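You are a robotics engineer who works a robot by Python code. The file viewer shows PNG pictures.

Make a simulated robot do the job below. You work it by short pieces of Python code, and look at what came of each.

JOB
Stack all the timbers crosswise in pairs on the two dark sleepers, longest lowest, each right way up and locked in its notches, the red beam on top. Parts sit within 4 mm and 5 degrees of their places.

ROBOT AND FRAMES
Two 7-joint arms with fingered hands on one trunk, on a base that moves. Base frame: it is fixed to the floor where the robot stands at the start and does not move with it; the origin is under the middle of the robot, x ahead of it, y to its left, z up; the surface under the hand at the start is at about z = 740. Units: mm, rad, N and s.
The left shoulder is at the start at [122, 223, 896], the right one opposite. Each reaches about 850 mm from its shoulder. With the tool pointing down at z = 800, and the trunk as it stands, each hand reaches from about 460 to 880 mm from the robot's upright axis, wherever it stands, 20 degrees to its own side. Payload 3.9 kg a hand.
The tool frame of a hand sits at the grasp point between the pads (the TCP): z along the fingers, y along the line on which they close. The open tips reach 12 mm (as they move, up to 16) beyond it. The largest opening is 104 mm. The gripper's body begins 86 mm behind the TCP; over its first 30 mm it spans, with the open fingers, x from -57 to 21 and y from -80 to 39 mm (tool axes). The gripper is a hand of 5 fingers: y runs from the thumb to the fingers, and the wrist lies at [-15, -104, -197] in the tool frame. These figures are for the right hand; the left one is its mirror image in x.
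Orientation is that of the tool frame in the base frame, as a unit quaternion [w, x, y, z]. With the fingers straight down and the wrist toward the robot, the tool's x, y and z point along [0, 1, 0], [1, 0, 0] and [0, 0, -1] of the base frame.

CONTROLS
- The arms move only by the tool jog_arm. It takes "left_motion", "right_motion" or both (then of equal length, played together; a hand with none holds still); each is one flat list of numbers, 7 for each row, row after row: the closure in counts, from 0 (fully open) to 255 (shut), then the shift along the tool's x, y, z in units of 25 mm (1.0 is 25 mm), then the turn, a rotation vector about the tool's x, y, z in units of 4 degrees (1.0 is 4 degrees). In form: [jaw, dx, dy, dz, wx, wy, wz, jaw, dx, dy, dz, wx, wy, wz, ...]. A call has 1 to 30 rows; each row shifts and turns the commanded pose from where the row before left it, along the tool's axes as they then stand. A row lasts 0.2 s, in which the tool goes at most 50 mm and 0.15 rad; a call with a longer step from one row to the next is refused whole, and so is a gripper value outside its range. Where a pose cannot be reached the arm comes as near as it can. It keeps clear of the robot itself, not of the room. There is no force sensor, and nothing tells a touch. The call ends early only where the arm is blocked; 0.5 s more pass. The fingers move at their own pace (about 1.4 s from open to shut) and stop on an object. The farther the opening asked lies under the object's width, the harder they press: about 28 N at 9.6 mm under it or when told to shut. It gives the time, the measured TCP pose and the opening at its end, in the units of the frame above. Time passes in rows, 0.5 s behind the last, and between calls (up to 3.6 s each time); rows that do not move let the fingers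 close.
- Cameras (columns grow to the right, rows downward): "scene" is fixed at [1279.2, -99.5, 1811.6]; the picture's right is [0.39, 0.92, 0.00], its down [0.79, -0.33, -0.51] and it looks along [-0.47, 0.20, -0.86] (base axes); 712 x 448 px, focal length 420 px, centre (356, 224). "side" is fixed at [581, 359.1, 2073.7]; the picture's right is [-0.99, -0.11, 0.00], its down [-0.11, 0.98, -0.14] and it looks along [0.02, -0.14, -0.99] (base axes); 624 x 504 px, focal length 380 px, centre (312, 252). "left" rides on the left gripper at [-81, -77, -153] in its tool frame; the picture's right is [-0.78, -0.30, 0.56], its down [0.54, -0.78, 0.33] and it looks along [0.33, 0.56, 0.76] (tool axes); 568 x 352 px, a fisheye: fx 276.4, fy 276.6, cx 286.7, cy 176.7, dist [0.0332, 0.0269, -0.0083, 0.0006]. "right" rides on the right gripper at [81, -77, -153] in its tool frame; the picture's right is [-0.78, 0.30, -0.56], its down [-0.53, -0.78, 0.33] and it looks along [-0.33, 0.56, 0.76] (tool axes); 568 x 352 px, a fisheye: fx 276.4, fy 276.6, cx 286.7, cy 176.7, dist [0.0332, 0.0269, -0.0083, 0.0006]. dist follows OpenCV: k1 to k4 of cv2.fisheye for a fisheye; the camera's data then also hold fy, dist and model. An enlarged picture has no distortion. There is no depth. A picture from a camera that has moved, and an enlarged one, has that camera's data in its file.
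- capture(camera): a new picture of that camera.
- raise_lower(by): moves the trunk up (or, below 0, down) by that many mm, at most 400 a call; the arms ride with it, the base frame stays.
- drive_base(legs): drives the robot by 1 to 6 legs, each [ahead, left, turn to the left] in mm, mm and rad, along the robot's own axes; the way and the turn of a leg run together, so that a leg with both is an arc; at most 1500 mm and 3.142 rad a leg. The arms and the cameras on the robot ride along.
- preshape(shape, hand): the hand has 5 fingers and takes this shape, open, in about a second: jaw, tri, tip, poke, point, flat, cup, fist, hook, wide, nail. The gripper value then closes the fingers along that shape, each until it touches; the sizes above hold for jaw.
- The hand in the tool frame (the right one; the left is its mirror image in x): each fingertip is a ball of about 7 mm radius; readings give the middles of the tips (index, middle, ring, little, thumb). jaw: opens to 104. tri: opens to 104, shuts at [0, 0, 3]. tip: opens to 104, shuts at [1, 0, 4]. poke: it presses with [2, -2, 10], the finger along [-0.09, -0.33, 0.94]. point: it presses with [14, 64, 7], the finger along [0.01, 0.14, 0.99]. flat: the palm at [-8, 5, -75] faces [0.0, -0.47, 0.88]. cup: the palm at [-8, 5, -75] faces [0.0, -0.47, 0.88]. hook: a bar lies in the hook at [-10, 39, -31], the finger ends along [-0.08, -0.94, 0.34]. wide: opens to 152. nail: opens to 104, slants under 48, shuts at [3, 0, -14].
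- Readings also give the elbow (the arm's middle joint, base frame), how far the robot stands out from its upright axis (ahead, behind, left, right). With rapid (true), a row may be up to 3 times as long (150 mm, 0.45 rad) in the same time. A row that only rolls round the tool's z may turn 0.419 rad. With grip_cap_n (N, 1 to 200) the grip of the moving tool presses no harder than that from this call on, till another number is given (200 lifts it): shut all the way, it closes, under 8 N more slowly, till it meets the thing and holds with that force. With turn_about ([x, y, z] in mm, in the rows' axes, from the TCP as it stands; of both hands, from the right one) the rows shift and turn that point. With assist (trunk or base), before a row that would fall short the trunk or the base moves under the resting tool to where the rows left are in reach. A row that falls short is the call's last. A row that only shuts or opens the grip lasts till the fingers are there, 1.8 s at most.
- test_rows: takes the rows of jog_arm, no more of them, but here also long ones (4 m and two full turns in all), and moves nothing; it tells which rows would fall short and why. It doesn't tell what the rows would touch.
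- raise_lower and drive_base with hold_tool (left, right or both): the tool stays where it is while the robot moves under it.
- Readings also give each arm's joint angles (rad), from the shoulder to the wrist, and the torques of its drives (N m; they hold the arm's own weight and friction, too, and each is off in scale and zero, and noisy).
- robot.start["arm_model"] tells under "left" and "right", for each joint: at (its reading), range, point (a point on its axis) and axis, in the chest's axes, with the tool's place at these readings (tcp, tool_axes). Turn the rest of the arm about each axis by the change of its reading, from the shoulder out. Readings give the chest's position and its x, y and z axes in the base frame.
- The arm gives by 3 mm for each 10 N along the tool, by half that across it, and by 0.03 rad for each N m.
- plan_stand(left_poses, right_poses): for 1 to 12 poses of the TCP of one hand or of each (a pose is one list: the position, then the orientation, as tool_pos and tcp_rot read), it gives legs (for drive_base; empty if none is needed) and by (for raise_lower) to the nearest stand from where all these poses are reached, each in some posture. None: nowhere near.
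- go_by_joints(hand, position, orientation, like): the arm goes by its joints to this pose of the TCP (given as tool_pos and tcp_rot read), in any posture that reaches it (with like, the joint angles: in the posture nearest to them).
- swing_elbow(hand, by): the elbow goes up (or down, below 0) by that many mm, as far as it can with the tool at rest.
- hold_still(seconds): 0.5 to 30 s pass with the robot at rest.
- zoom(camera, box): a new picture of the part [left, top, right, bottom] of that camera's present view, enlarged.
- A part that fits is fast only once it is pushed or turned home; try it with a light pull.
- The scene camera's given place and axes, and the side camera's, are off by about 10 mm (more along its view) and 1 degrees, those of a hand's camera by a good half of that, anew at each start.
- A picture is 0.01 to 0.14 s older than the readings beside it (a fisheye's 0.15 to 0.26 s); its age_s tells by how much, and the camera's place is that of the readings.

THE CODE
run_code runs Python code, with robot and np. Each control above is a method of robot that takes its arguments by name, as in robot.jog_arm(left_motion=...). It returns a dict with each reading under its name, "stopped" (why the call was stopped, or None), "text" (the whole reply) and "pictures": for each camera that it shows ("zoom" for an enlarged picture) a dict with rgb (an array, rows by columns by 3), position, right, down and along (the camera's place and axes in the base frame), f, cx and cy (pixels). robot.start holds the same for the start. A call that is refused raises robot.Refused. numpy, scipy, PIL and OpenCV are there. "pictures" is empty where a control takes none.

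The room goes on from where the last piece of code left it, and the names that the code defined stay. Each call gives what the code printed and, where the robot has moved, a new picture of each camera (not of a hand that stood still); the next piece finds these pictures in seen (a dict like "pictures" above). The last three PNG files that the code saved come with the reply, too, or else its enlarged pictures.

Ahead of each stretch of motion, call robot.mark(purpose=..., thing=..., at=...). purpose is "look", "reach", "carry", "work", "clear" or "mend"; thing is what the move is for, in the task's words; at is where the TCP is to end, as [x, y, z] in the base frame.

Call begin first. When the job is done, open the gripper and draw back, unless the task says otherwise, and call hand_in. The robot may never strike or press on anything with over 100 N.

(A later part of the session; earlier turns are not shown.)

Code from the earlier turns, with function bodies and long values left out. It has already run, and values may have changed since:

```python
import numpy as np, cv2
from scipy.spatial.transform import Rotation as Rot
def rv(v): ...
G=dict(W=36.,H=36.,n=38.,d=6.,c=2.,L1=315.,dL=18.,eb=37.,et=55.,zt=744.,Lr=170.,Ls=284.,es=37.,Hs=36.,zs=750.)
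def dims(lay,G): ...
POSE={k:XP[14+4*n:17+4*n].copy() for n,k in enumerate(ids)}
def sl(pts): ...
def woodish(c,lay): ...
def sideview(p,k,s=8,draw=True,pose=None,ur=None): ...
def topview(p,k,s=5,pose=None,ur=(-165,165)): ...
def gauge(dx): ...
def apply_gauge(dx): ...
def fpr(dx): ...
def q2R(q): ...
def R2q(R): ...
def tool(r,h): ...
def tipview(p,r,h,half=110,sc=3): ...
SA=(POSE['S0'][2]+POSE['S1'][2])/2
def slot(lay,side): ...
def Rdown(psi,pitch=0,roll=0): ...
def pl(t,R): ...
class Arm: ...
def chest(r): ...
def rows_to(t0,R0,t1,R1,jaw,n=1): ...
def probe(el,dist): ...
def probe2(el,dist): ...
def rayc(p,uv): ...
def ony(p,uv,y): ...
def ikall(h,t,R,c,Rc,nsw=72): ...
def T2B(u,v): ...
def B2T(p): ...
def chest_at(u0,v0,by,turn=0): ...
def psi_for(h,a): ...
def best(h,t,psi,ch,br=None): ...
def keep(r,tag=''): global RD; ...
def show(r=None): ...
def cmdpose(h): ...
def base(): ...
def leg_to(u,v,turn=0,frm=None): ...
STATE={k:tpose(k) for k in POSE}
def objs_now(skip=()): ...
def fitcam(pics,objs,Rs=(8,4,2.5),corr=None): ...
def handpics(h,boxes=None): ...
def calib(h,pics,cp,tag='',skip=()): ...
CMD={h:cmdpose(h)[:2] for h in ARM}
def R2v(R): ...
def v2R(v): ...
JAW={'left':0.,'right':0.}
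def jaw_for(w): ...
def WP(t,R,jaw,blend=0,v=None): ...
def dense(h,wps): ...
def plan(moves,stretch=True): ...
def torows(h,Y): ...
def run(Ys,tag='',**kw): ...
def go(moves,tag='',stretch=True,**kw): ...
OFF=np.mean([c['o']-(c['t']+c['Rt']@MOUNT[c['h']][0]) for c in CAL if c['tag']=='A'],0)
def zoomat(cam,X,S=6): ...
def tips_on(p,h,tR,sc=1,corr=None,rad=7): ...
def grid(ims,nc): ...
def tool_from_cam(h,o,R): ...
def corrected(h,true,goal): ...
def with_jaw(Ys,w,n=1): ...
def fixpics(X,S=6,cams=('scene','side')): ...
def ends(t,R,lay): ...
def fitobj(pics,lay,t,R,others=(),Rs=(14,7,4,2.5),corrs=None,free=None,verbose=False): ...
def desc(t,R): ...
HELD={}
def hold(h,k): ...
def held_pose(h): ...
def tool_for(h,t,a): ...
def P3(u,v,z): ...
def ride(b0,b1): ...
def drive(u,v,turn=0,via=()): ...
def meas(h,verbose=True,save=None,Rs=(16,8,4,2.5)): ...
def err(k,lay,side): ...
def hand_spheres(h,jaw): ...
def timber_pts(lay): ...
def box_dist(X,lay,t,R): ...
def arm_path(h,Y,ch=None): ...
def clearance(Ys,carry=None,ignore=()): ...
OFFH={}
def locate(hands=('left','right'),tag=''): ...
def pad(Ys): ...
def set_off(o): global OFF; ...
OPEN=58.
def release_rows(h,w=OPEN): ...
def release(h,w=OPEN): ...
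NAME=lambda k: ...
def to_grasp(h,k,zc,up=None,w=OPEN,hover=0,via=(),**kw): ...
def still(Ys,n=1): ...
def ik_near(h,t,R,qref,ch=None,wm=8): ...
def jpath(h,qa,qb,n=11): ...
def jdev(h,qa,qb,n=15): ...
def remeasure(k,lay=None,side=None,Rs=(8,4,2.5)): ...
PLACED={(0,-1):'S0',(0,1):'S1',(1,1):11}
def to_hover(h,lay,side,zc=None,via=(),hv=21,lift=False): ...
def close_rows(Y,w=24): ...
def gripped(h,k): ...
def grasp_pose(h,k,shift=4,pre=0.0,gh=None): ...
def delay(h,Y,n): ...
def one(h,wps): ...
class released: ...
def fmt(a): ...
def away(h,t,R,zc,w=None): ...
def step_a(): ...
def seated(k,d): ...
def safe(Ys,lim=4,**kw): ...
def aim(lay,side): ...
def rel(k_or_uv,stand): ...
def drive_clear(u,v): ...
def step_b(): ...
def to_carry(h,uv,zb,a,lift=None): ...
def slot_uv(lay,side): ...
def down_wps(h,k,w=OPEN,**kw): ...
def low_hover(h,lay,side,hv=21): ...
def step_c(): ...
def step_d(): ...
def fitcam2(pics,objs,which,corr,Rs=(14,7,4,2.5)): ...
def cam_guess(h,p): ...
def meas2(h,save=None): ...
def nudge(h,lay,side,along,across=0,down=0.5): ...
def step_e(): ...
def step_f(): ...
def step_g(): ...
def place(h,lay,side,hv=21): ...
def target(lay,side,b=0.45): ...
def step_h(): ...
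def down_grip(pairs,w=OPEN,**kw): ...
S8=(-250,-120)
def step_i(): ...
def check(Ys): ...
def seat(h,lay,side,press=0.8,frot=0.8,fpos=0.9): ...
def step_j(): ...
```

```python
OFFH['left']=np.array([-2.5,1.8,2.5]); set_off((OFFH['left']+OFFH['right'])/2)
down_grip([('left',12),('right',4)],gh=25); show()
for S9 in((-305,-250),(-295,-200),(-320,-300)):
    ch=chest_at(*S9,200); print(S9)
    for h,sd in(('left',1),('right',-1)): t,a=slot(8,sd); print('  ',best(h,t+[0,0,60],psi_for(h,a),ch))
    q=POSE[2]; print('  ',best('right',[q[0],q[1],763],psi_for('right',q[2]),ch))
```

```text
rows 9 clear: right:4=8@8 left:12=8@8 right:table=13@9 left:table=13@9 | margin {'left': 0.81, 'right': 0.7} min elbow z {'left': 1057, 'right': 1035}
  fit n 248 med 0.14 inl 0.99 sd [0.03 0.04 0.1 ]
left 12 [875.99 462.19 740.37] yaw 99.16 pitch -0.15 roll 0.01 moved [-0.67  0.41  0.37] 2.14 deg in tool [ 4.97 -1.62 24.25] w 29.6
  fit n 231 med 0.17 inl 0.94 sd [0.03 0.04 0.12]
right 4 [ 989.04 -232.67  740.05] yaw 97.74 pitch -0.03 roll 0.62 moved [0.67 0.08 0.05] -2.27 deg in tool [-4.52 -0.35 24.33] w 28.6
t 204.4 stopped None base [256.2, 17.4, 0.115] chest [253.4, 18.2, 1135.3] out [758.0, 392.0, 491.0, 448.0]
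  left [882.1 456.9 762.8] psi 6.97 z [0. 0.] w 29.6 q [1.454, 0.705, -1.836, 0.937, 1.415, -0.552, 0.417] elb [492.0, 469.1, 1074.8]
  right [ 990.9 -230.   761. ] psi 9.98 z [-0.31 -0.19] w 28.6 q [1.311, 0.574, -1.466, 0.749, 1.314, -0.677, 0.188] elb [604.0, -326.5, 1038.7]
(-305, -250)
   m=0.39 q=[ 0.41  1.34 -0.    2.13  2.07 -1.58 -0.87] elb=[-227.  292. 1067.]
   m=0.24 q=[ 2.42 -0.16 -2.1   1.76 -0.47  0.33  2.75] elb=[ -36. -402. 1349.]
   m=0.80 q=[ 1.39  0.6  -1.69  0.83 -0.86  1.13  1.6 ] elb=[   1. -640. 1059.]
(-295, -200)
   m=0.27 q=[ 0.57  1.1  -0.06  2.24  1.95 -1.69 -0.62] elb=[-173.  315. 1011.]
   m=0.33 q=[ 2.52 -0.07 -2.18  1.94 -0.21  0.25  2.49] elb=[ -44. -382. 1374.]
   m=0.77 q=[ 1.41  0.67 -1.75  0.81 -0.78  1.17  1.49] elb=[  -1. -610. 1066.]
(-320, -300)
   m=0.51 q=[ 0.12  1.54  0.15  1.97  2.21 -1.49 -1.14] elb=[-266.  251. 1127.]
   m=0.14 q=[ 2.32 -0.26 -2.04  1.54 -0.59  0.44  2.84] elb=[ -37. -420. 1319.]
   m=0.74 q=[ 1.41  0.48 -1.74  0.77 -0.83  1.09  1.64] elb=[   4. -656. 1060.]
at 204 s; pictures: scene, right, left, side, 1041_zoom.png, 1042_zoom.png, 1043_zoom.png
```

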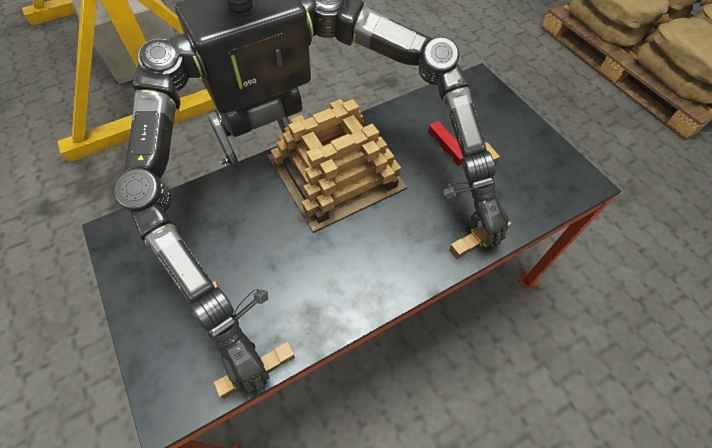

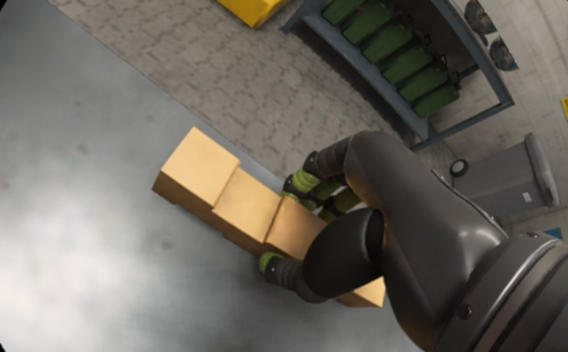

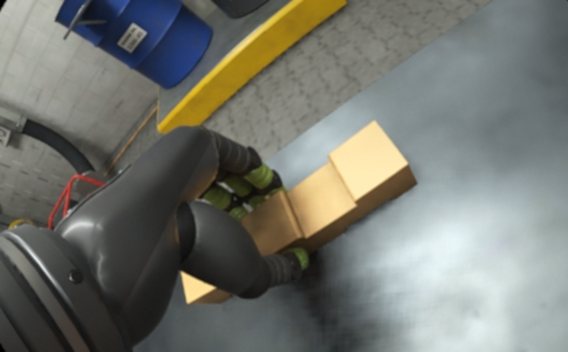

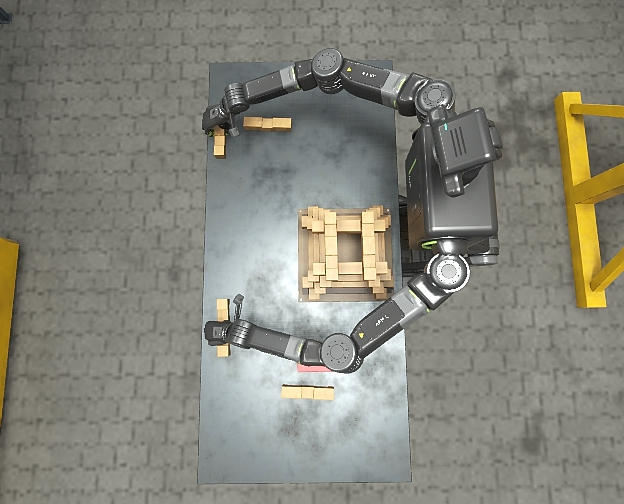

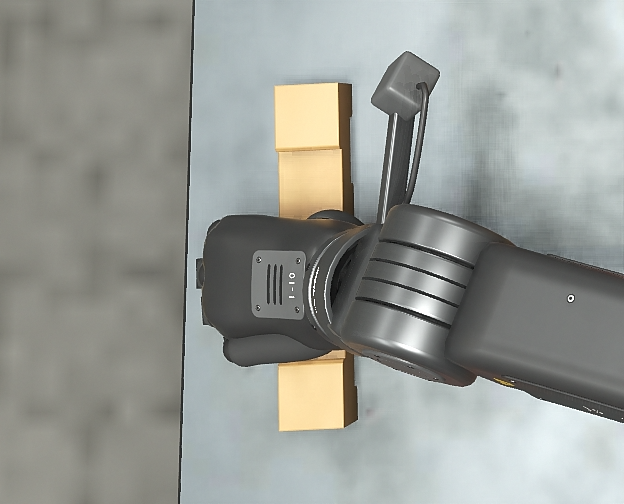

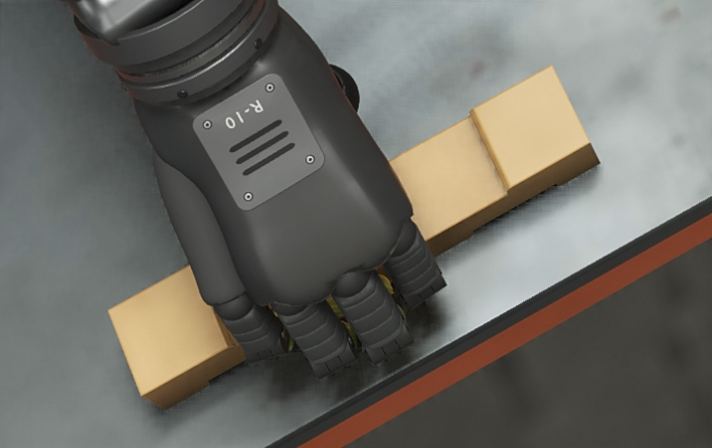

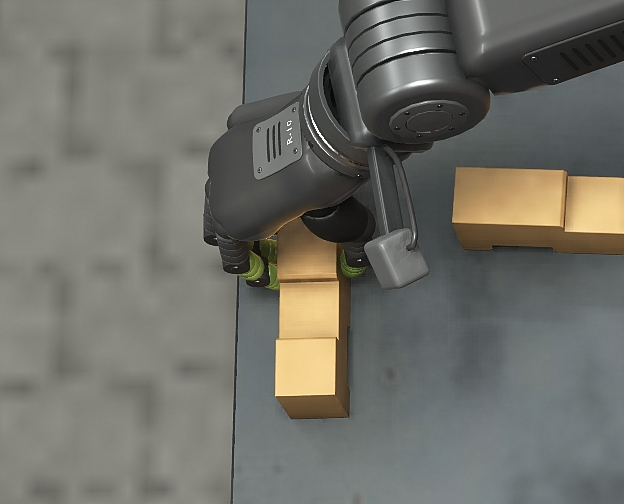

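```python
S9=(-300,-215)
wr=to_carry('right',rel(slot_uv(8,-1),S9),972,slot(8,-1)[1],lift=900)
t,R=tool_for('right',P3(230,-190,972),slot(8,-1)[1]); v=R2v(R); v[0]=SA+np.radians(55); wr.insert(1,WP(t,v2R(v),JAW['right'],90,v=38))
Ys=plan({'right':wr,'left':to_carry('left',rel((70,280),S9),972,slot(8,1)[1],lift=880)}); safe(Ys)
robot.mark(purpose='carry',thing='the timbers of layer 8',at=fmt(slot(8,-1)[0]+[0,0,25]))
run(Ys,'lift'); meas('right'); drive_clear(*S9); drive(*S9); show()
meas('right',save='a.png'); err(4,8,-1); aim(8,-1); print(target.info); meas('left');
```

```text
rows 25 clear: right:table=13@0 left:table=13@0 | margin {'right': 0.42, 'left': 0.21} min elbow z {'right': 1040, 'left': 1074}
  fit n 258 med 0.18 inl 0.90 sd [0.05 0.02 0.07]
right 4 [533.87 218.36 971.32] yaw -171.79 pitch 1.23 roll -0.57 | vs expected [ 0.31 -1.42 -0.68] | table [50.16 45.83]
drive clearance {'left': (np.float64(151.23711545992646), '8'), 'right': (np.float64(27.770077456564053), '8')}
base [-300.28 -212.58] -0.3674207094690556
t 212.6 stopped None base [217.6, -80.9, 0.116] chest [211.3, -80.1, 1132.7] out [425.0, 394.0, 652.0, 298.0]
  left [522.2 451.1 993.7] psi -84.73 z [ 0.02 -0.34] w 28.8 q [1.745, 1.463, -1.487, 1.365, 2.203, -1.792, -1.564] elb [239.8, 470.8, 1139.0]
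  right [493.4 117.9 991.7] psi 99.29 z [-0.15  0.45] w 29.7 q [1.684, 0.108, -1.419, 1.887, 1.536, -1.059, 0.199] elb [607.5, -277.8, 1143.6]
  fit n 242 med 0.30 inl 0.86 sd [0.09 0.03 0.1 ]
right 4 [495.12 117.84 971.17] yaw -173.11 pitch 1.45 roll -0.34 | vs expected [ 0.45 -0.08  0.71] | table [ -0.57 -49.21]
  slot 8,-1: along -0.57 across -1.21 up 43.17 yaw -0.12 pitch -1.45 roll 0.34
  target off nominal [ 0.3 -0.  -0.2] 0.00
(array([0.41, 0.75]), array([-0.43, -0.27]))
  fit n 259 med 0.20 inl 0.90 sd [0.04 0.03 0.06]
left 12 [522.13 453.79 970.91] yaw 7.07 pitch -0.35 roll 0.46 | vs expected [-2.46 -0.76 -1.69] | table [ 67.25 280.92]
at 213 s; pictures: scene, right, left, side, a.png
```

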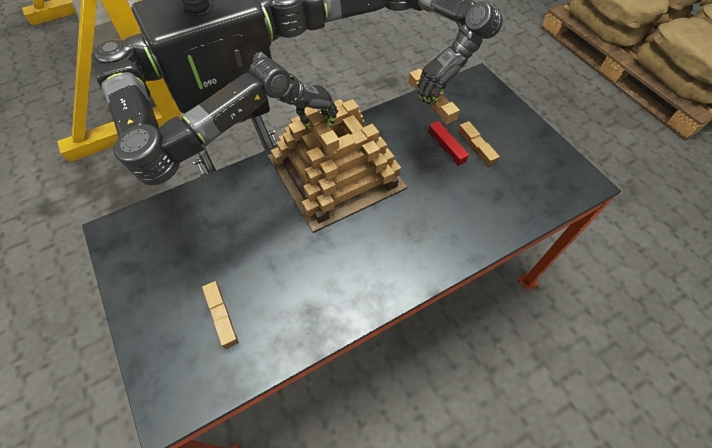

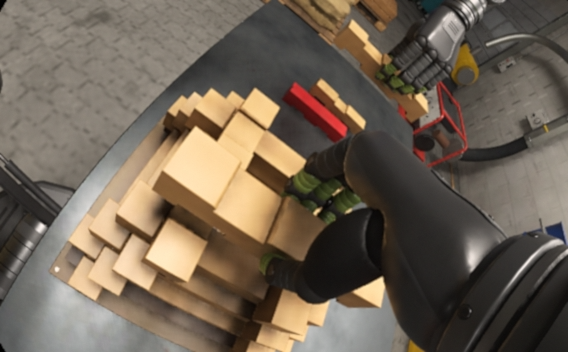

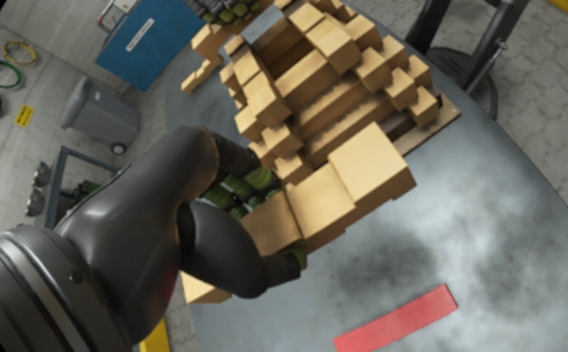

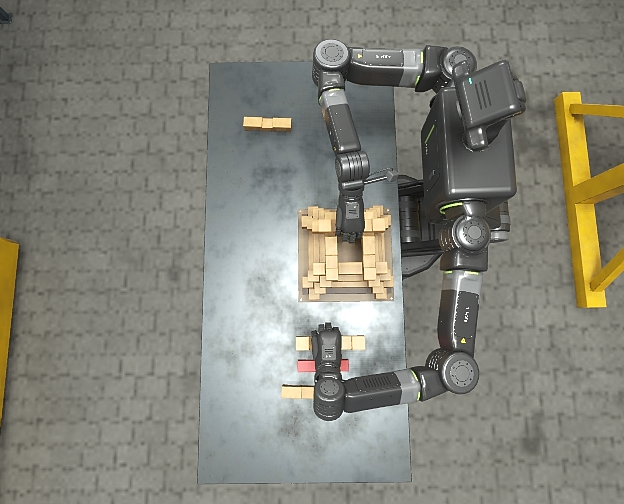

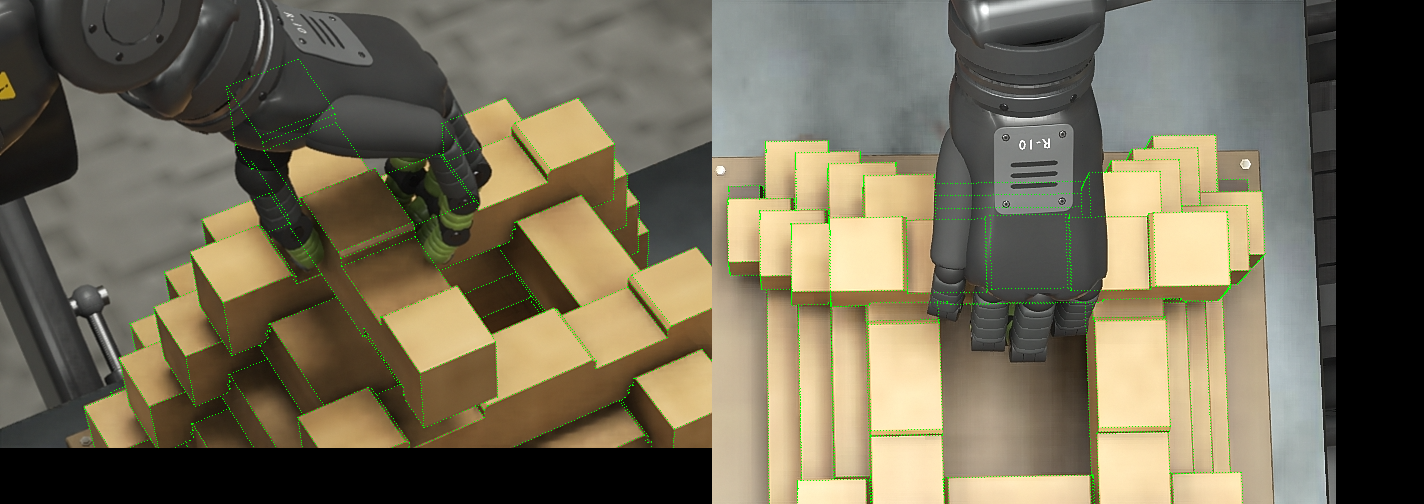

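```python
def ends(t,R,lay):
    L=dims(lay,G)[0]; o=max(20,L/2-70); return np.array([t+R@[s*o,0,25] for s in(-1,1)])
d=place('right',8,-1,hv=18); show()
```

```text
rows 4 clear: right-load:1=4@3 right-load:8=4@3 | margin {'right': 0.51} min elbow z {'right': 1130}
  fit n 475 med 0.24 inl 0.85 sd [0.05 0.02 0.07]
right 4 [496.32 118.57 945.71] yaw -173.14 pitch -0.04 roll -0.17 | vs expected [ 0.48 -0.58 -0.09] | table [  0.71 -48.63]
  slot 8,-1: along 0.71 across -0.63 up 17.71 yaw -0.16 pitch 0.04 roll 0.17
  target off nominal [ 0.3 -0.  -0.2] 0.00
rows 4
  fit n 478 med 0.24 inl 0.87 sd [0.06 0.02 0.07]
right 4 [495.61 119.48 927.86] yaw -172.98 pitch -0.04 roll -0.08 | vs expected [-0.27  0.38  0.86] | table [  0.12 -47.65]
  slot 8,-1: along 0.12 across 0.35 up -0.14 yaw 0.01 pitch 0.04 roll 0.08
seated True
t 214.7 stopped None base [217.7, -80.7, 0.116] chest [211.3, -80.3, 1132.7] out [425.0, 394.0, 651.0, 295.0]
  left [523.1 450.9 993.1] psi -84.96 z [ 0.01 -0.11] w 28.8 q [1.745, 1.461, -1.485, 1.367, 2.203, -1.791, -1.562] elb [239.8, 470.8, 1139.0]
  right [492.7 120.5 949.7] psi 99.18 z [1.11 0.55] w 29.7 q [1.618, 0.105, -1.497, 1.911, 1.412, -1.009, 0.22] elb [604.6, -274.4, 1123.2]
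at 215 s; pictures: scene, right, side, 1076_zoom.png, 1077_zoom.png, 1078_zoom.png
```

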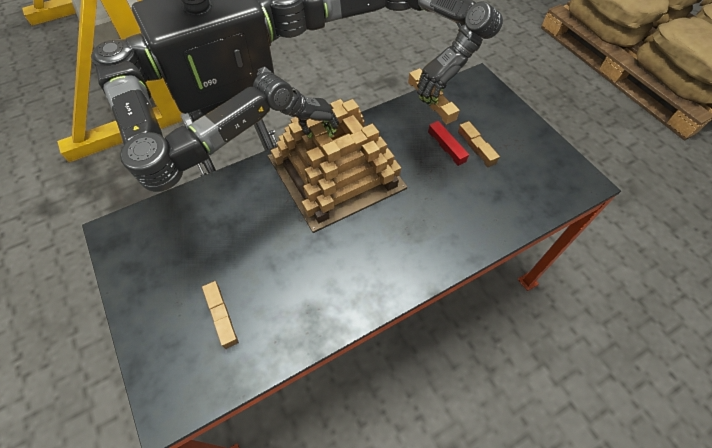

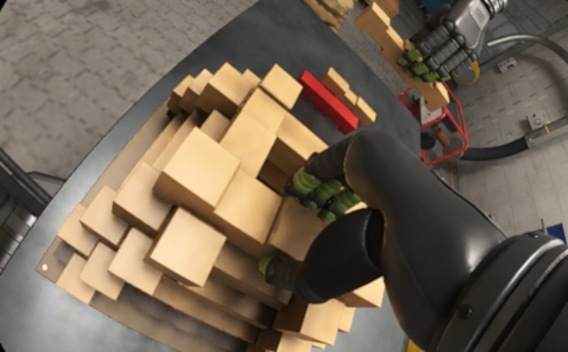

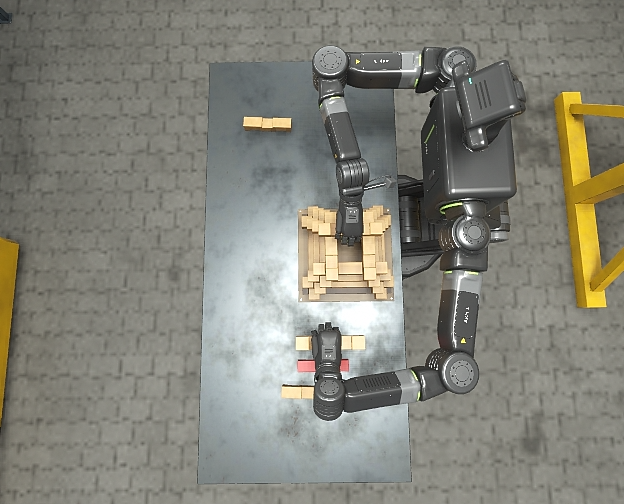

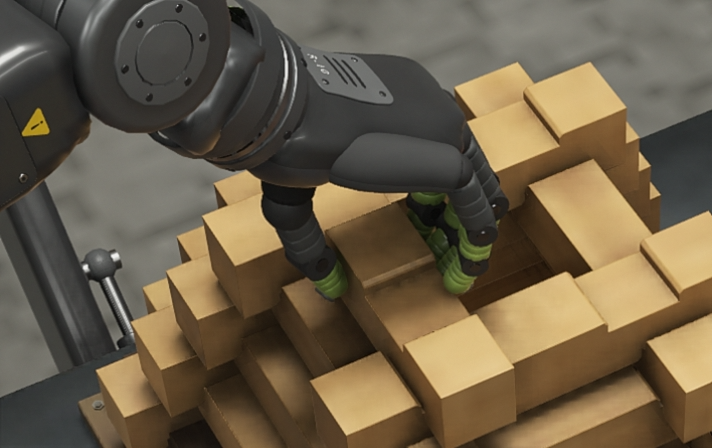

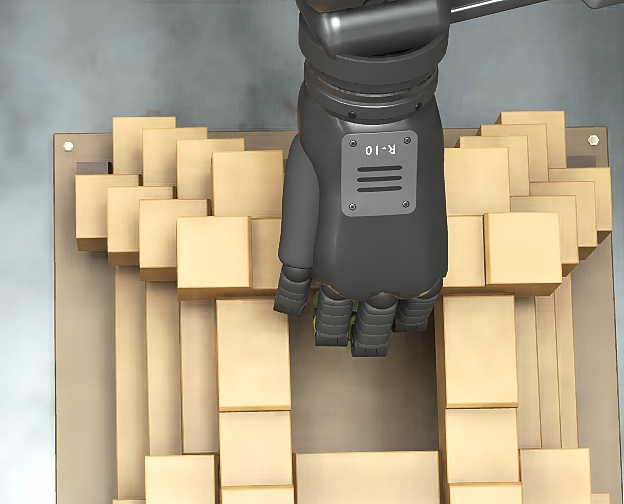

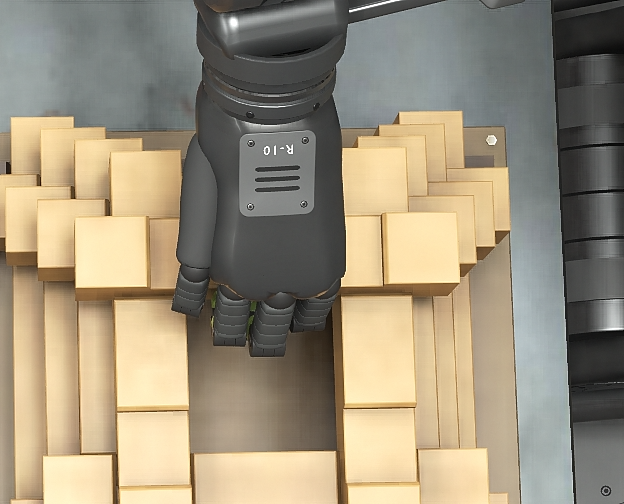

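```python
def step_k():
    t0,R0=CMD['right']; t,R=grasp_pose('right',2,shift=8,gh=23); t=t-OFF; j=jaw_for(OPEN)
    YR=one('right',[WP(np.r_[t0[:2],1020],R0,j,30,v=30),WP(P3(110,-230,990),R,j,90),WP(t+[0,0,85],R,j,35),WP(t,R,j,v=22)]); YL=one('left',to_hover('left',8,1,zc=997,hv=22))
    return pad({'left':delay('left',YL,max(0,len(YR)-len(YL)-2)),'right':YR})
with released('right'): safe(step_k())
release('right'); Ys=step_k(); Ys['right']=close_rows(Ys['right'])
robot.mark(purpose='carry',thing=NAME(12),at=fmt(slot(8,1)[0]+[0,0,25]))
run(pad(Ys),'hover'); show(); gripped('right',2); remeasure(4,side=-1); meas('left',save='a.png'); err(12,8,1); aim(8,1); print(target.info)
```

```text
rows 20 clear: right:4=8@1 left-load:8=8@18 left-load:1=8@18 right:2=9@19 right:table=12@20 right:8=14@0 right:1=18@0 right:9=20@0 | margin {'left': 0.21, 'right': 0.51} min elbow z {'left': 1072, 'right': 1058}
t 222.0 stopped None base [217.7, -80.7, 0.116] chest [212.0, -83.3, 1134.3] out [630.0, 394.0, 617.0, 476.0]
  left [483.3 211.3 973.6] psi -84.84 z [ 0.37 -0.56] w 28.7 q [1.646, 1.503, -1.428, 2.213, 2.169, -1.271, -0.934] elb [229.2, 469.8, 1134.2]
  right [ 814.2 -280.8  759.1] psi 94.01 z [ 0.12 -0.23] w 26.9 q [1.21, 0.646, -1.258, 0.848, 1.943, -1.279, -1.513] elb [548.4, -452.8, 1021.6]
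  fit n 457 med 0.08 inl 0.96 sd [0.02 0.02 0.06]
right 2 [ 819.07 -280.64  739.95] yaw -0.50 pitch -0.11 roll 0.03 moved [-0.58  0.31 -0.05] -4.70 deg in tool [-7.44 -0.64 23.05] w 26.9
4 moved [-0.03 -0.12  0.09] 0.12 deg n 712 inl 0.90
  slot 8,-1: along 0.07 across 0.23 up -0.05 yaw 0.05 pitch -0.07 roll 0.05
  fit n 467 med 0.21 inl 0.84 sd [0.04 0.02 0.05]
left 12 [484.02 213.81 951.02] yaw 6.18 pitch -1.66 roll 0.03 | vs expected [ 0.2  -0.59  1.22] | table [ 0.13 47.39]
  slot 8,1: along 0.13 across -0.61 up 23.02 yaw -0.83 pitch -1.66 roll 0.03
  target off nominal [ 0.   0.  -0.2] 0.00
(array([-0.01, -0.23]), array([-0.43, -0.28]))
at 222 s; pictures: scene, right, left, side, a.png
```

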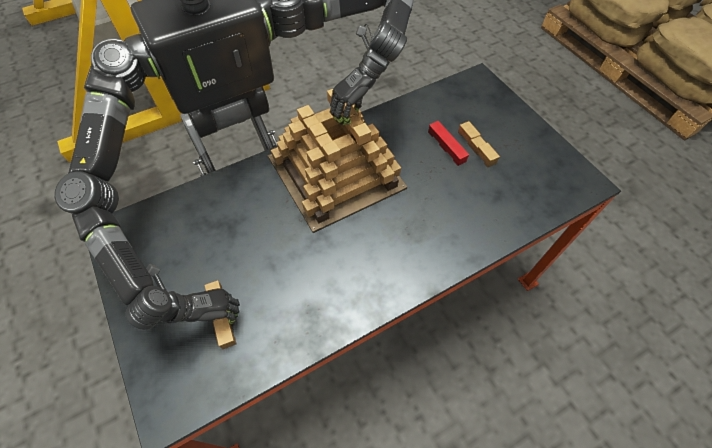

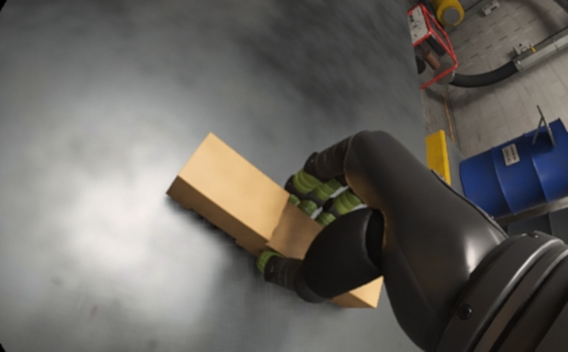

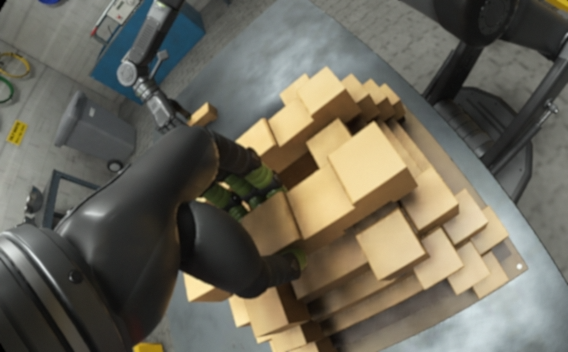

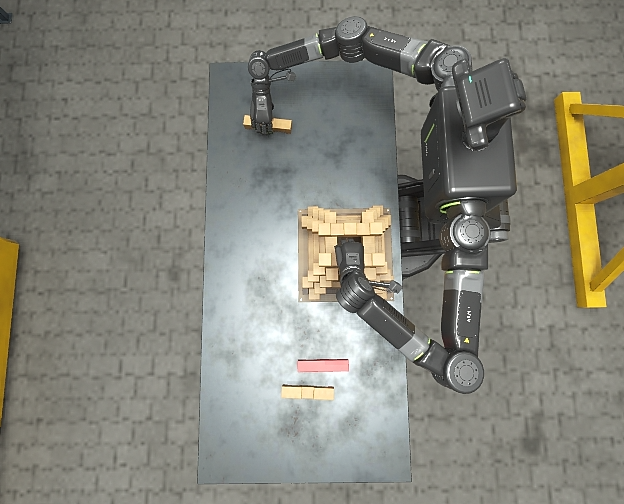

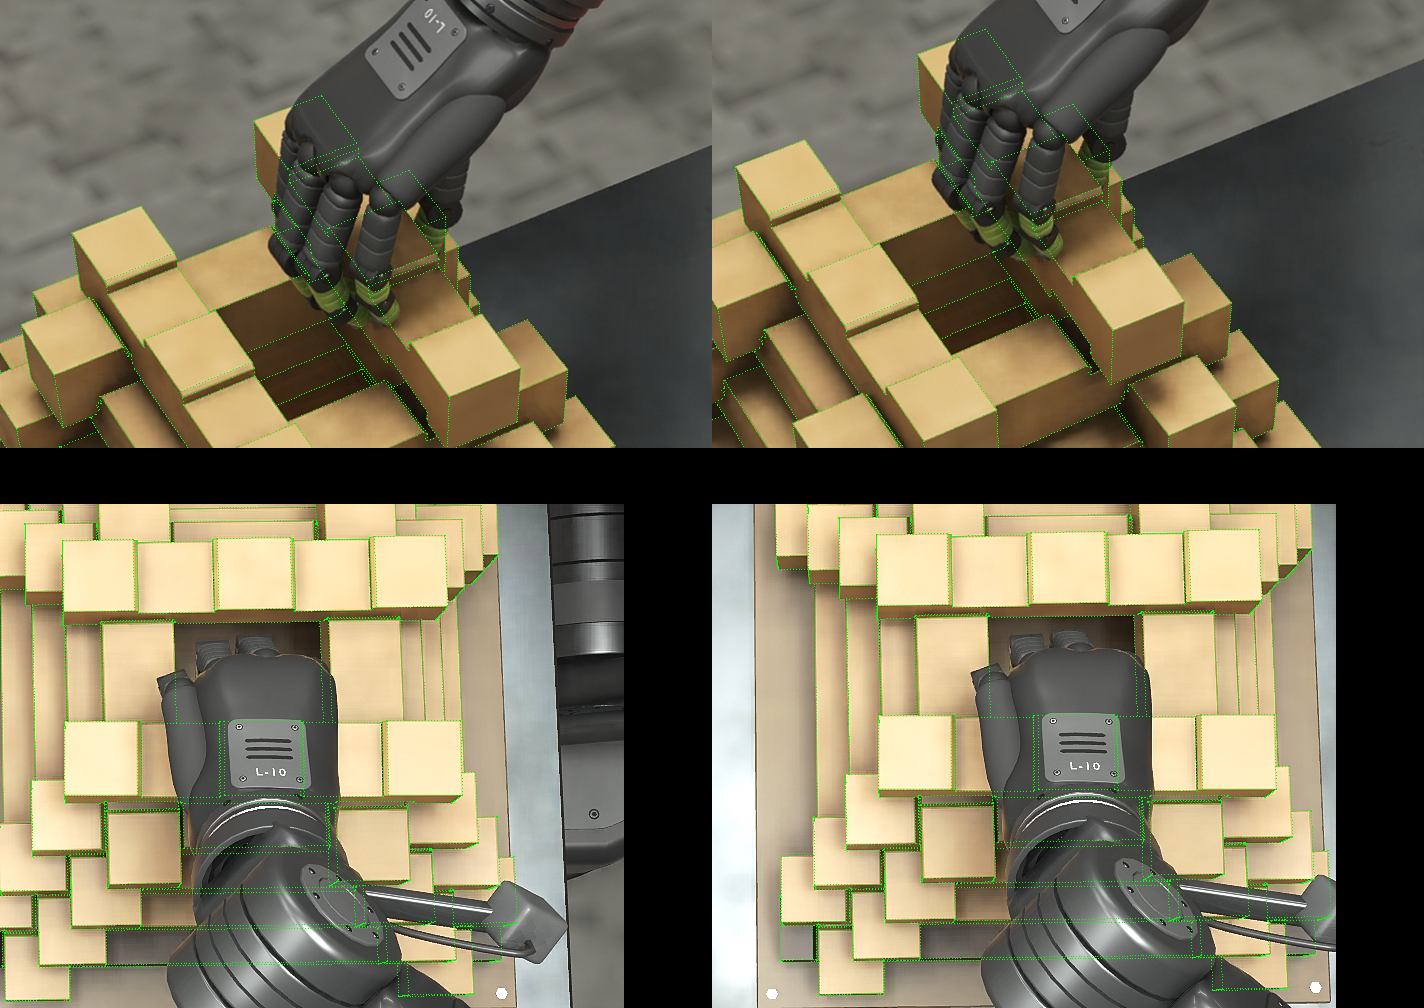

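```python
d=place('left',8,1,hv=17); show()
for Q2 in((-410,100),(-400,130),(-420,140)):
    ch=chest_at(*Q2,200); print(Q2)
    for h,l,sd in(('right',9,1),('left',9,-1),('right',9,-1),('left',9,1),('left',10,0)): t,a=slot(l,sd); print('  ',h,l,sd,best(h,t+[0,0,60],psi_for(h,a),ch))
    for k in(16,14): q=POSE[k]; print('  ',k,best('left',[q[0],q[1],763],psi_for('left',q[2]),ch))
```

```text
rows 3 clear: left-load:8=3@2 left-load:1=3@2 left:8=25@2 left-load:15=25@2 | margin {'left': 0.28} min elbow z {'left': 1128}
  fit n 456 med 0.19 inl 0.84 sd [0.05 0.02 0.05]
left 12 [484.06 214.   943.7 ] yaw 7.63 pitch 0.18 roll -0.70 | vs expected [ 0.25 -0.39 -1.1 ] | table [ 0.2  47.58]
  slot 8,1: along 0.20 across -0.42 up 15.70 yaw 0.62 pitch 0.18 roll -0.70
  target off nominal [ 0.   0.  -0.2] 0.00
rows 3
  fit n 450 med 0.19 inl 0.90 sd [0.05 0.02 0.06]
left 12 [483.91 214.32 927.96] yaw 7.65 pitch -0.05 roll 0.09 | vs expected [ 0.07 -0.04  0.96] | table [ 0.08 47.91]
  slot 8,1: along 0.08 across -0.09 up -0.04 yaw 0.64 pitch -0.05 roll 0.09
seated True
t 224.3 stopped None base [217.6, -80.7, 0.116] chest [211.9, -83.5, 1134.3] out [630.0, 394.0, 617.0, 476.0]
  left [483.1 212.4 951.9] psi -84.73 z [1.6  0.07] w 28.7 q [1.595, 1.524, -1.457, 2.241, 2.11, -1.201, -0.972] elb [220.9, 468.9, 1132.1]
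  right [ 814.7 -281.4  758.6] psi 94.01 z [ 0.12 -0.23] w 29.1 q [1.21, 0.646, -1.258, 0.846, 1.943, -1.279, -1.515] elb [548.4, -452.8, 1021.6]
(-410, 100)
   right 9 1 m=0.37 q=[ 2.42  0.54 -2.18  2.14 -1.78  1.06 -1.52] elb=[-161. -277. 1326.]
   left 9 -1 m=0.41 q=[ 2.08  0.01 -1.67  1.92  1.34 -1.55  1.93] elb=[ -79.  305. 1269.]
   right 9 -1 m=0.12 q=[ 2.77  0.37 -2.41  2.4  -1.72  0.81 -1.25] elb=[-229. -227. 1406.]
   left 9 1 m=0.45 q=[ 1.99  0.04 -1.67  1.71  1.25 -1.5   1.69] elb=[ -67.  316. 1240.]
   left 10 0 m=0.69 q=[ 1.92  0.29 -1.61  1.64  1.99 -0.97 -0.27] elb=[ -68.  396. 1217.]
   16 m=0.60 q=[ 1.32  0.72 -1.53  0.65  2.21 -1.41 -1.85] elb=[-130.  523. 1050.]
   14 m=0.84 q=[ 1.15  0.91 -1.33  1.28  1.98 -1.16 -1.41] elb=[-182.  568. 1034.]
(-400, 130)
   right 9 1 m=0.31 q=[ 2.43  0.65 -2.2   2.21 -1.81  1.07 -1.56] elb=[-168. -279. 1315.]
   left 9 -1 m=0.32 q=[ 1.97 -0.08 -1.57  1.85  1.27 -1.68  1.91] elb=[ -59.  305. 1235.]
   right 9 -1 m=0.05 q=[ 2.81  0.48 -2.46  2.46 -1.76  0.82 -1.29] elb=[-235. -231. 1399.]
   left 9 1 m=0.36 q=[ 1.89 -0.04 -1.57  1.64  1.17 -1.62  1.67] elb=[ -50.  318. 1210.]
   left 10 0 m=0.61 q=[ 1.89  0.21 -1.56  1.61  1.92 -0.99 -0.19] elb=[ -52.  399. 1210.]
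   16 m=0.68 q=[ 1.28  0.78 -1.47  0.86  2.14 -1.33 -1.72] elb=[-134.  568. 1046.]
   14 m=0.88 q=[ 1.2   0.91 -1.42  1.38  1.99 -1.08 -1.33] elb=[-169.  598. 1041.]
(-420, 140)
   right 9 1 m=0.37 q=[ 2.35  0.7  -2.14  2.15 -1.83  1.11 -1.65] elb=[-181. -281. 1294.]
   left 9 -1 m=0.30 q=[ 1.95 -0.1  -1.57  1.77  1.24 -1.66  1.85] elb=[ -78.  310. 1229.]
   right 9 -1 m=0.10 q=[ 2.75  0.55 -2.46  2.41 -1.77  0.86 -1.38] elb=[-244. -242. 1382.]
   left 9 1 m=0.33 q=[ 1.87 -0.07 -1.56  1.54  1.15 -1.6   1.61] elb=[ -70.  318. 1204.]
   left 10 0 m=0.56 q=[ 1.87  0.16 -1.55  1.5   1.94 -1.01 -0.26] elb=[ -68.  395. 1204.]
   16 m=0.64 q=[ 1.31  0.68 -1.48  0.71  2.15 -1.36 -1.76] elb=[-135.  554. 1045.]
   14 m=0.87 q=[ 1.22  0.84 -1.43  1.29  1.99 -1.1  -1.34] elb=[-172.  593. 1039.]
at 224 s; pictures: scene, left, side, 1105_zoom.png, 1106_zoom.png, 1107_zoom.png
```

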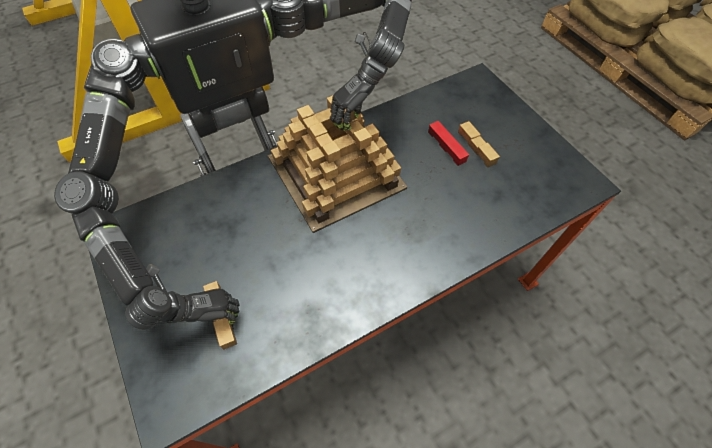

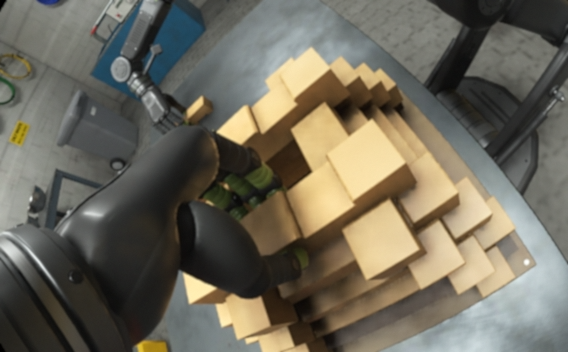

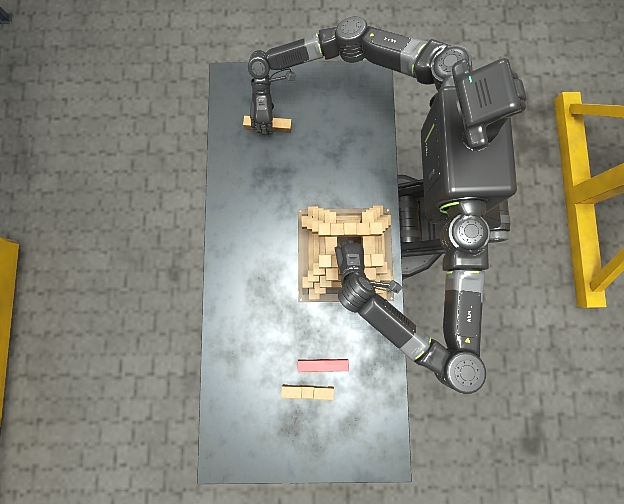

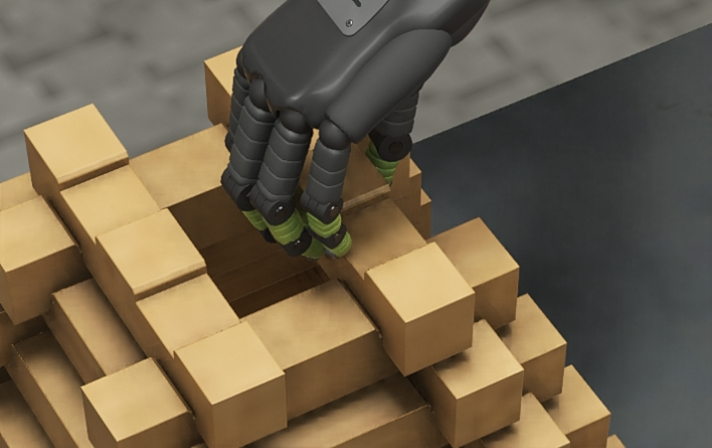

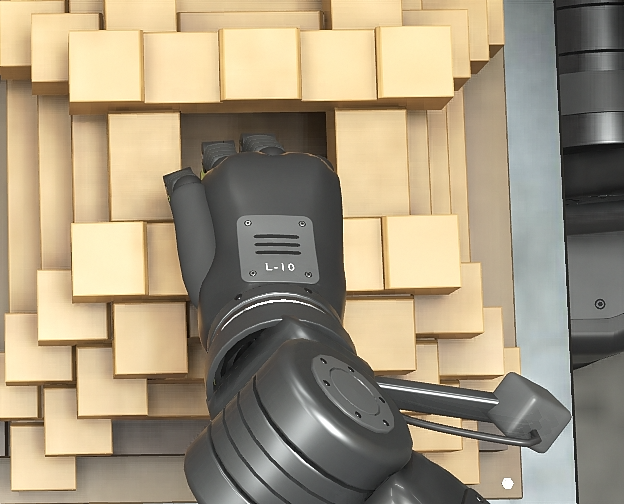

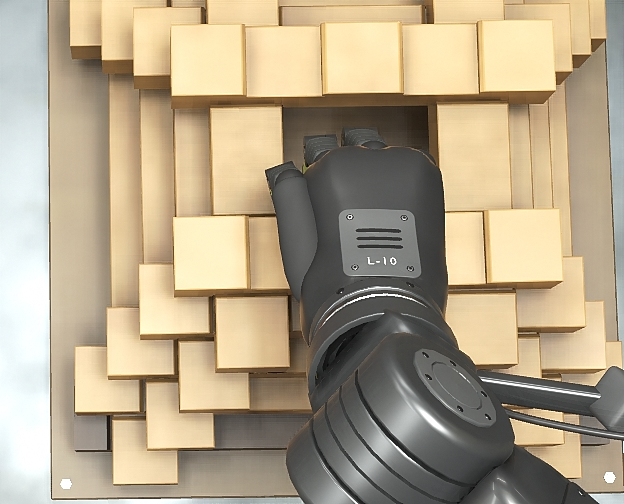

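```python
Q2=(-412,115); gripped('right',2)
def step_l():
    YL=one('left',away('left',P3(*rel(16,Q2),1010),grasp_pose('left',16)[1],1022,w=56)); YR=one('right',to_carry('right',rel(slot_uv(9,1),Q2),992,slot(9,1)[1],lift=880))
    return pad({'left':YL,'right':YR})
with released('left',56): safe(step_l())
release('left',56); robot.mark(purpose='carry',thing=NAME(2),at=fmt(slot(9,1)[0]+[0,0,23]))
run(step_l(),'lift'); remeasure(12,side=1); meas('right'); drive_clear(*Q2); drive(*Q2); show()
locate(['left'],'Q2'); set_off(OFFH['left']); meas('right',save='a.png'); err(2,9,1); aim(9,1); print(target.info)
```

```text
fit n 454 med 0.07 inl 0.94 sd [0.02 0.02 0.06]
right 2 [ 819.97 -281.62  739.94] yaw 1.45 pitch -0.12 roll -0.05 moved [ 0.89 -0.98 -0.01] 1.96 deg in tool [-8.26 -1.69 23.06] w 29.1
rows 19 clear: left:12=9@0 right:table=12@0 left:8=12@0 left:15=21@0 left:1=22@0 left:4=24@0 | margin {'left': 0.28, 'right': 0.23} min elbow z {'left': 1130, 'right': 1023}
12 moved [-0.08  0.01  0.04] 0.02 deg n 712 inl 0.98
  slot 8,1: along 0.00 across -0.08 up 0.00 yaw 0.63 pitch -0.07 roll 0.10
  fit n 366 med 0.14 inl 0.98 sd [0.06 0.02 0.08]
right 2 [ 678.95 -138.44  993.52] yaw -82.76 pitch 0.28 roll -0.40 | vs expected [-0.32  1.33  1.52] | table [ 150.59 -326.02]
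drive clearance {'left': (np.float64(144.89201101407033), '15'), 'right': (np.float64(29.018635159106182), '12')}
base [-408.31  113.25] -0.3101249299559732
t 233.0 stopped None base [70.6, 229.3, 0.117] chest [62.2, 228.1, 1134.8] out [608.0, 393.0, 520.0, 485.0]
  left [ 568.3  638.5 1009.1] psi -85.76 z [ 0.01 -0.23] w 54.7 q [1.747, 0.836, -1.485, 0.902, 2.178, -1.691, -1.452] elb [278.4, 708.7, 1154.7]
  right [ 530.8  176.9 1013.7] psi 9.65 z [-0.06 -0.25] w 28.9 q [1.719, 0.696, -1.377, 2.133, 1.114, -1.616, 1.335] elb [413.1, -152.1, 1156.0]
left n 933 e 0.34 true-cmd [-4.09 -1.09  0.1 ] [-0.22  0.18 -0.07] true-reading [-3.53 -0.41  0.12]
  fit n 451 med 0.17 inl 0.91 sd [0.04 0.02 0.04]
right 2 [526.74 171.21 993.49] yaw -82.78 pitch -0.24 roll -0.56 | vs expected [-0.99 -0.26 -0.28] | table [37.33 -0.1 ]
  slot 9,1: along -0.10 across 1.67 up 43.49 yaw 0.20 pitch 0.24 roll 0.56
  target off nominal [ 0.   0.  -0.2] 0.00
(array([0.24, 0.32]), array([-0.1 , -0.03]))
at 233 s; pictures: scene, right, left, side, a.png
```

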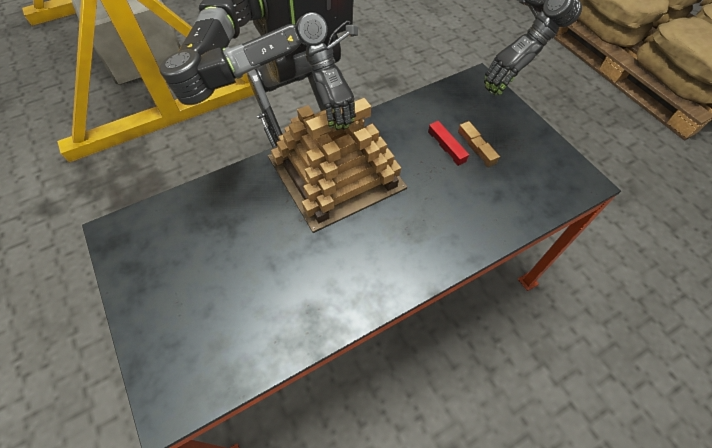

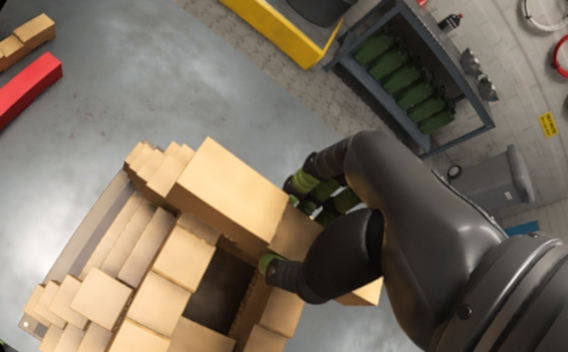

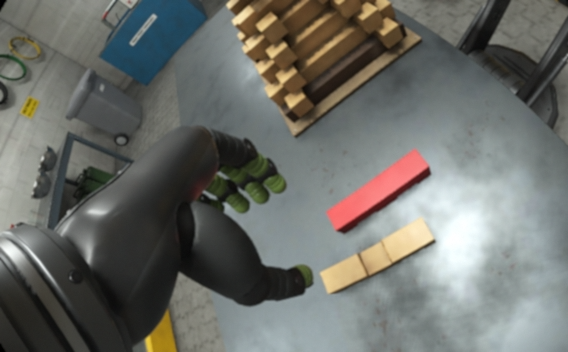

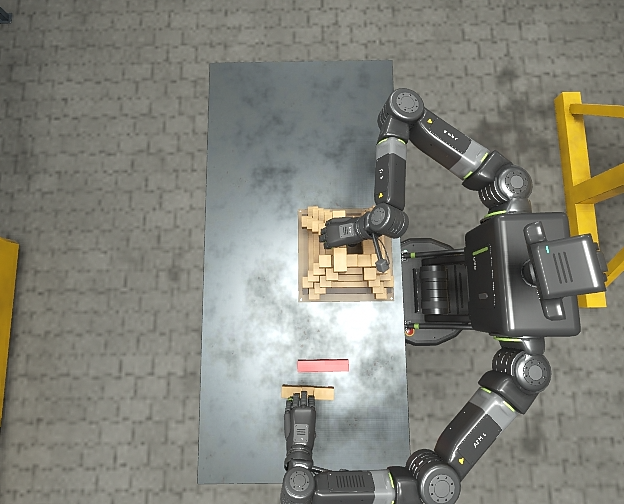

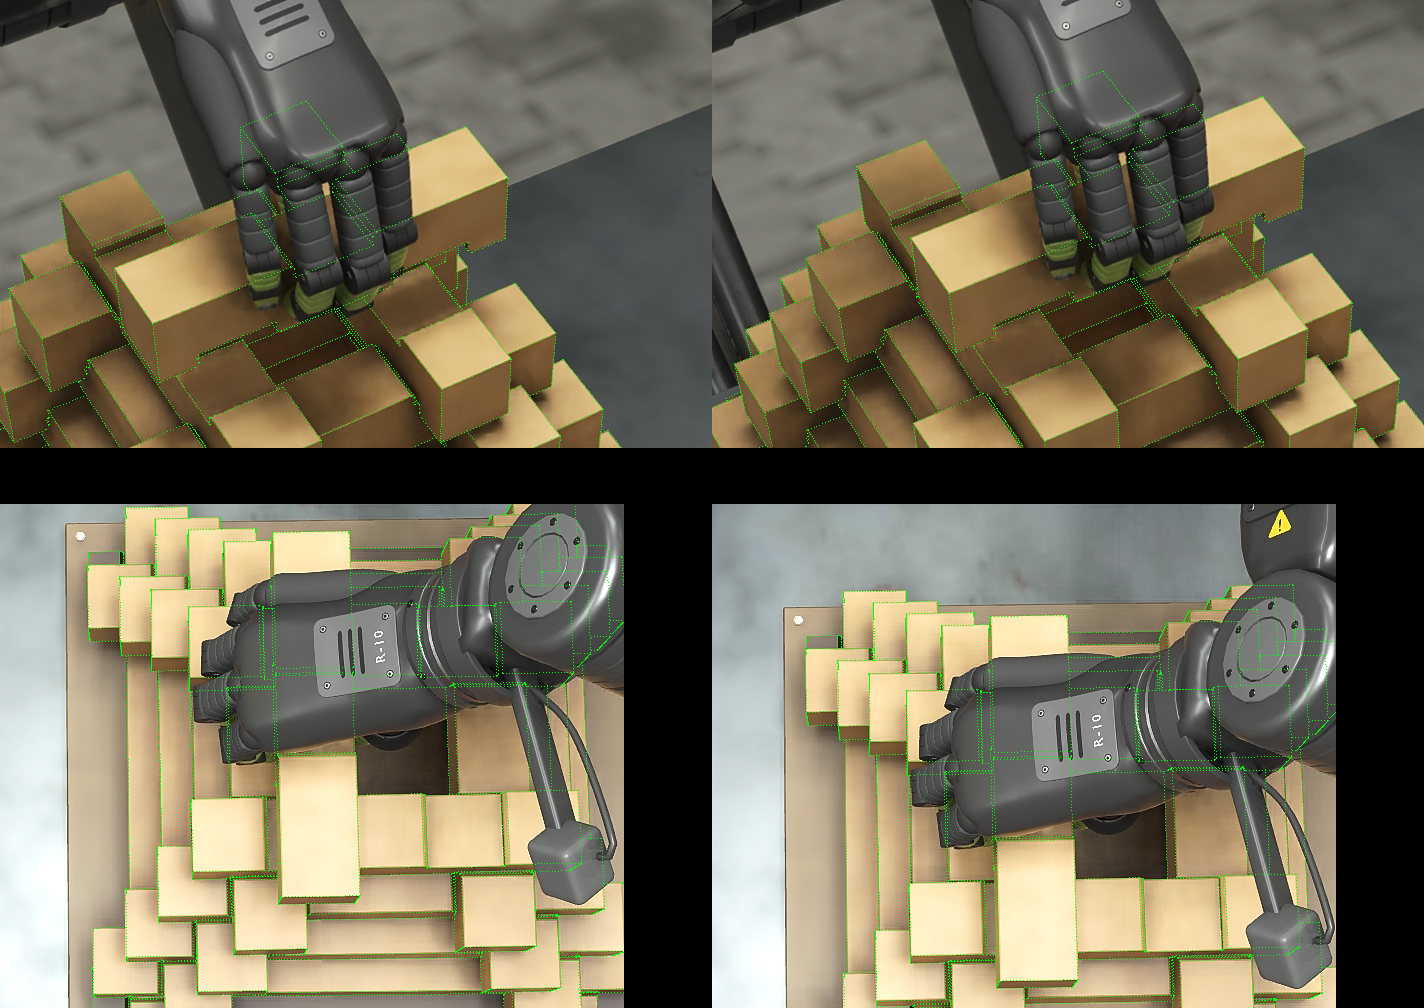

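```python
def down_wps(h,k,w=OPEN,**kw):
    t,R=grasp_pose(h,k,**kw); t=t-OFFH[h]-[0,0,0.5]; j=jaw_for(w); return [WP(t+[0,0,70],R,j,25),WP(t,R,j,v=22)]
YL=one('left',down_wps('left',16,56,shift=8,gh=23)); YR=one('right',low_hover('right',9,1,17))
Ys=pad({'left':YL,'right':delay('right',YR,len(YL)-len(YR))}); safe(Ys,lim=2)
Ys['left']=close_rows(Ys['left']); run(pad(Ys),'hover'); gripped('left',16); meas('right'); d,dy=err(2,9,1)
assert abs(d[0])<3 and abs(d[1])<3
d=seat('right',9,1); print(seated(2,d)); show(); remeasure(14);
```

```text
rows 10 clear: right-load:12=3@10 right-load:4=3@10 left:16=8@10 left:table=11@10 left:14=13@10 right:4=16@10 right:12=19@10 right-load:8=25@10 | margin {'left': 0.31, 'right': 0.37} min elbow z {'left': 1037, 'right': 1140}
  fit n 538 med 0.21 inl 0.83 sd [0.03 0.03 0.05]
left 16 [566.71 642.44 740.01] yaw 8.15 pitch -0.11 roll 0.33 moved [-1.33  1.65 -0.14] 4.02 deg in tool [ 6.79 -2.75 22.64] w 26.9
  fit n 496 med 0.15 inl 0.93 sd [0.03 0.02 0.04]
right 2 [528.68 171.93 966.86] yaw -83.57 pitch -0.20 roll 0.27 | vs expected [0.3  0.41 0.06] | table [39.34  0.37]
  slot 9,1: along 0.37 across -0.34 up 16.86 yaw -0.59 pitch 0.20 roll -0.27
rows 4
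  fit n 430 med 0.14 inl 0.91 sd [0.04 0.02 0.05]
right 2 [528.32 170.79 950.13] yaw -83.47 pitch -0.08 roll -0.27 | vs expected [-0.1  -0.76  1.13] | table [38.84 -0.71]
  slot 9,1: along -0.71 across 0.16 up 0.13 yaw -0.48 pitch 0.08 roll 0.27
True
t 237.9 stopped None base [70.6, 229.2, 0.115] chest [63.3, 227.4, 1134.7] out [604.0, 393.0, 511.0, 486.0]
  left [563.6 639.6 763.3] psi -85.76 z [ 0.   -0.11] w 29.4 q [1.299, 0.757, -1.484, 0.756, 2.171, -1.372, -1.784] elb [284.4, 687.3, 1047.2]
  right [531.9 176.3 969.8] psi 9.66 z [ 0.2  -0.47] w 29.1 q [1.632, 0.703, -1.431, 2.161, 0.993, -1.571, 1.368] elb [410.7, -156.2, 1131.1]
14 moved [-0.09 -0.02 -0.12] 0.13 deg n 729 inl 0.98
at 238 s; pictures: scene, right, left, side, 1162_zoom.png, 1163_zoom.png, 1164_zoom.png
```

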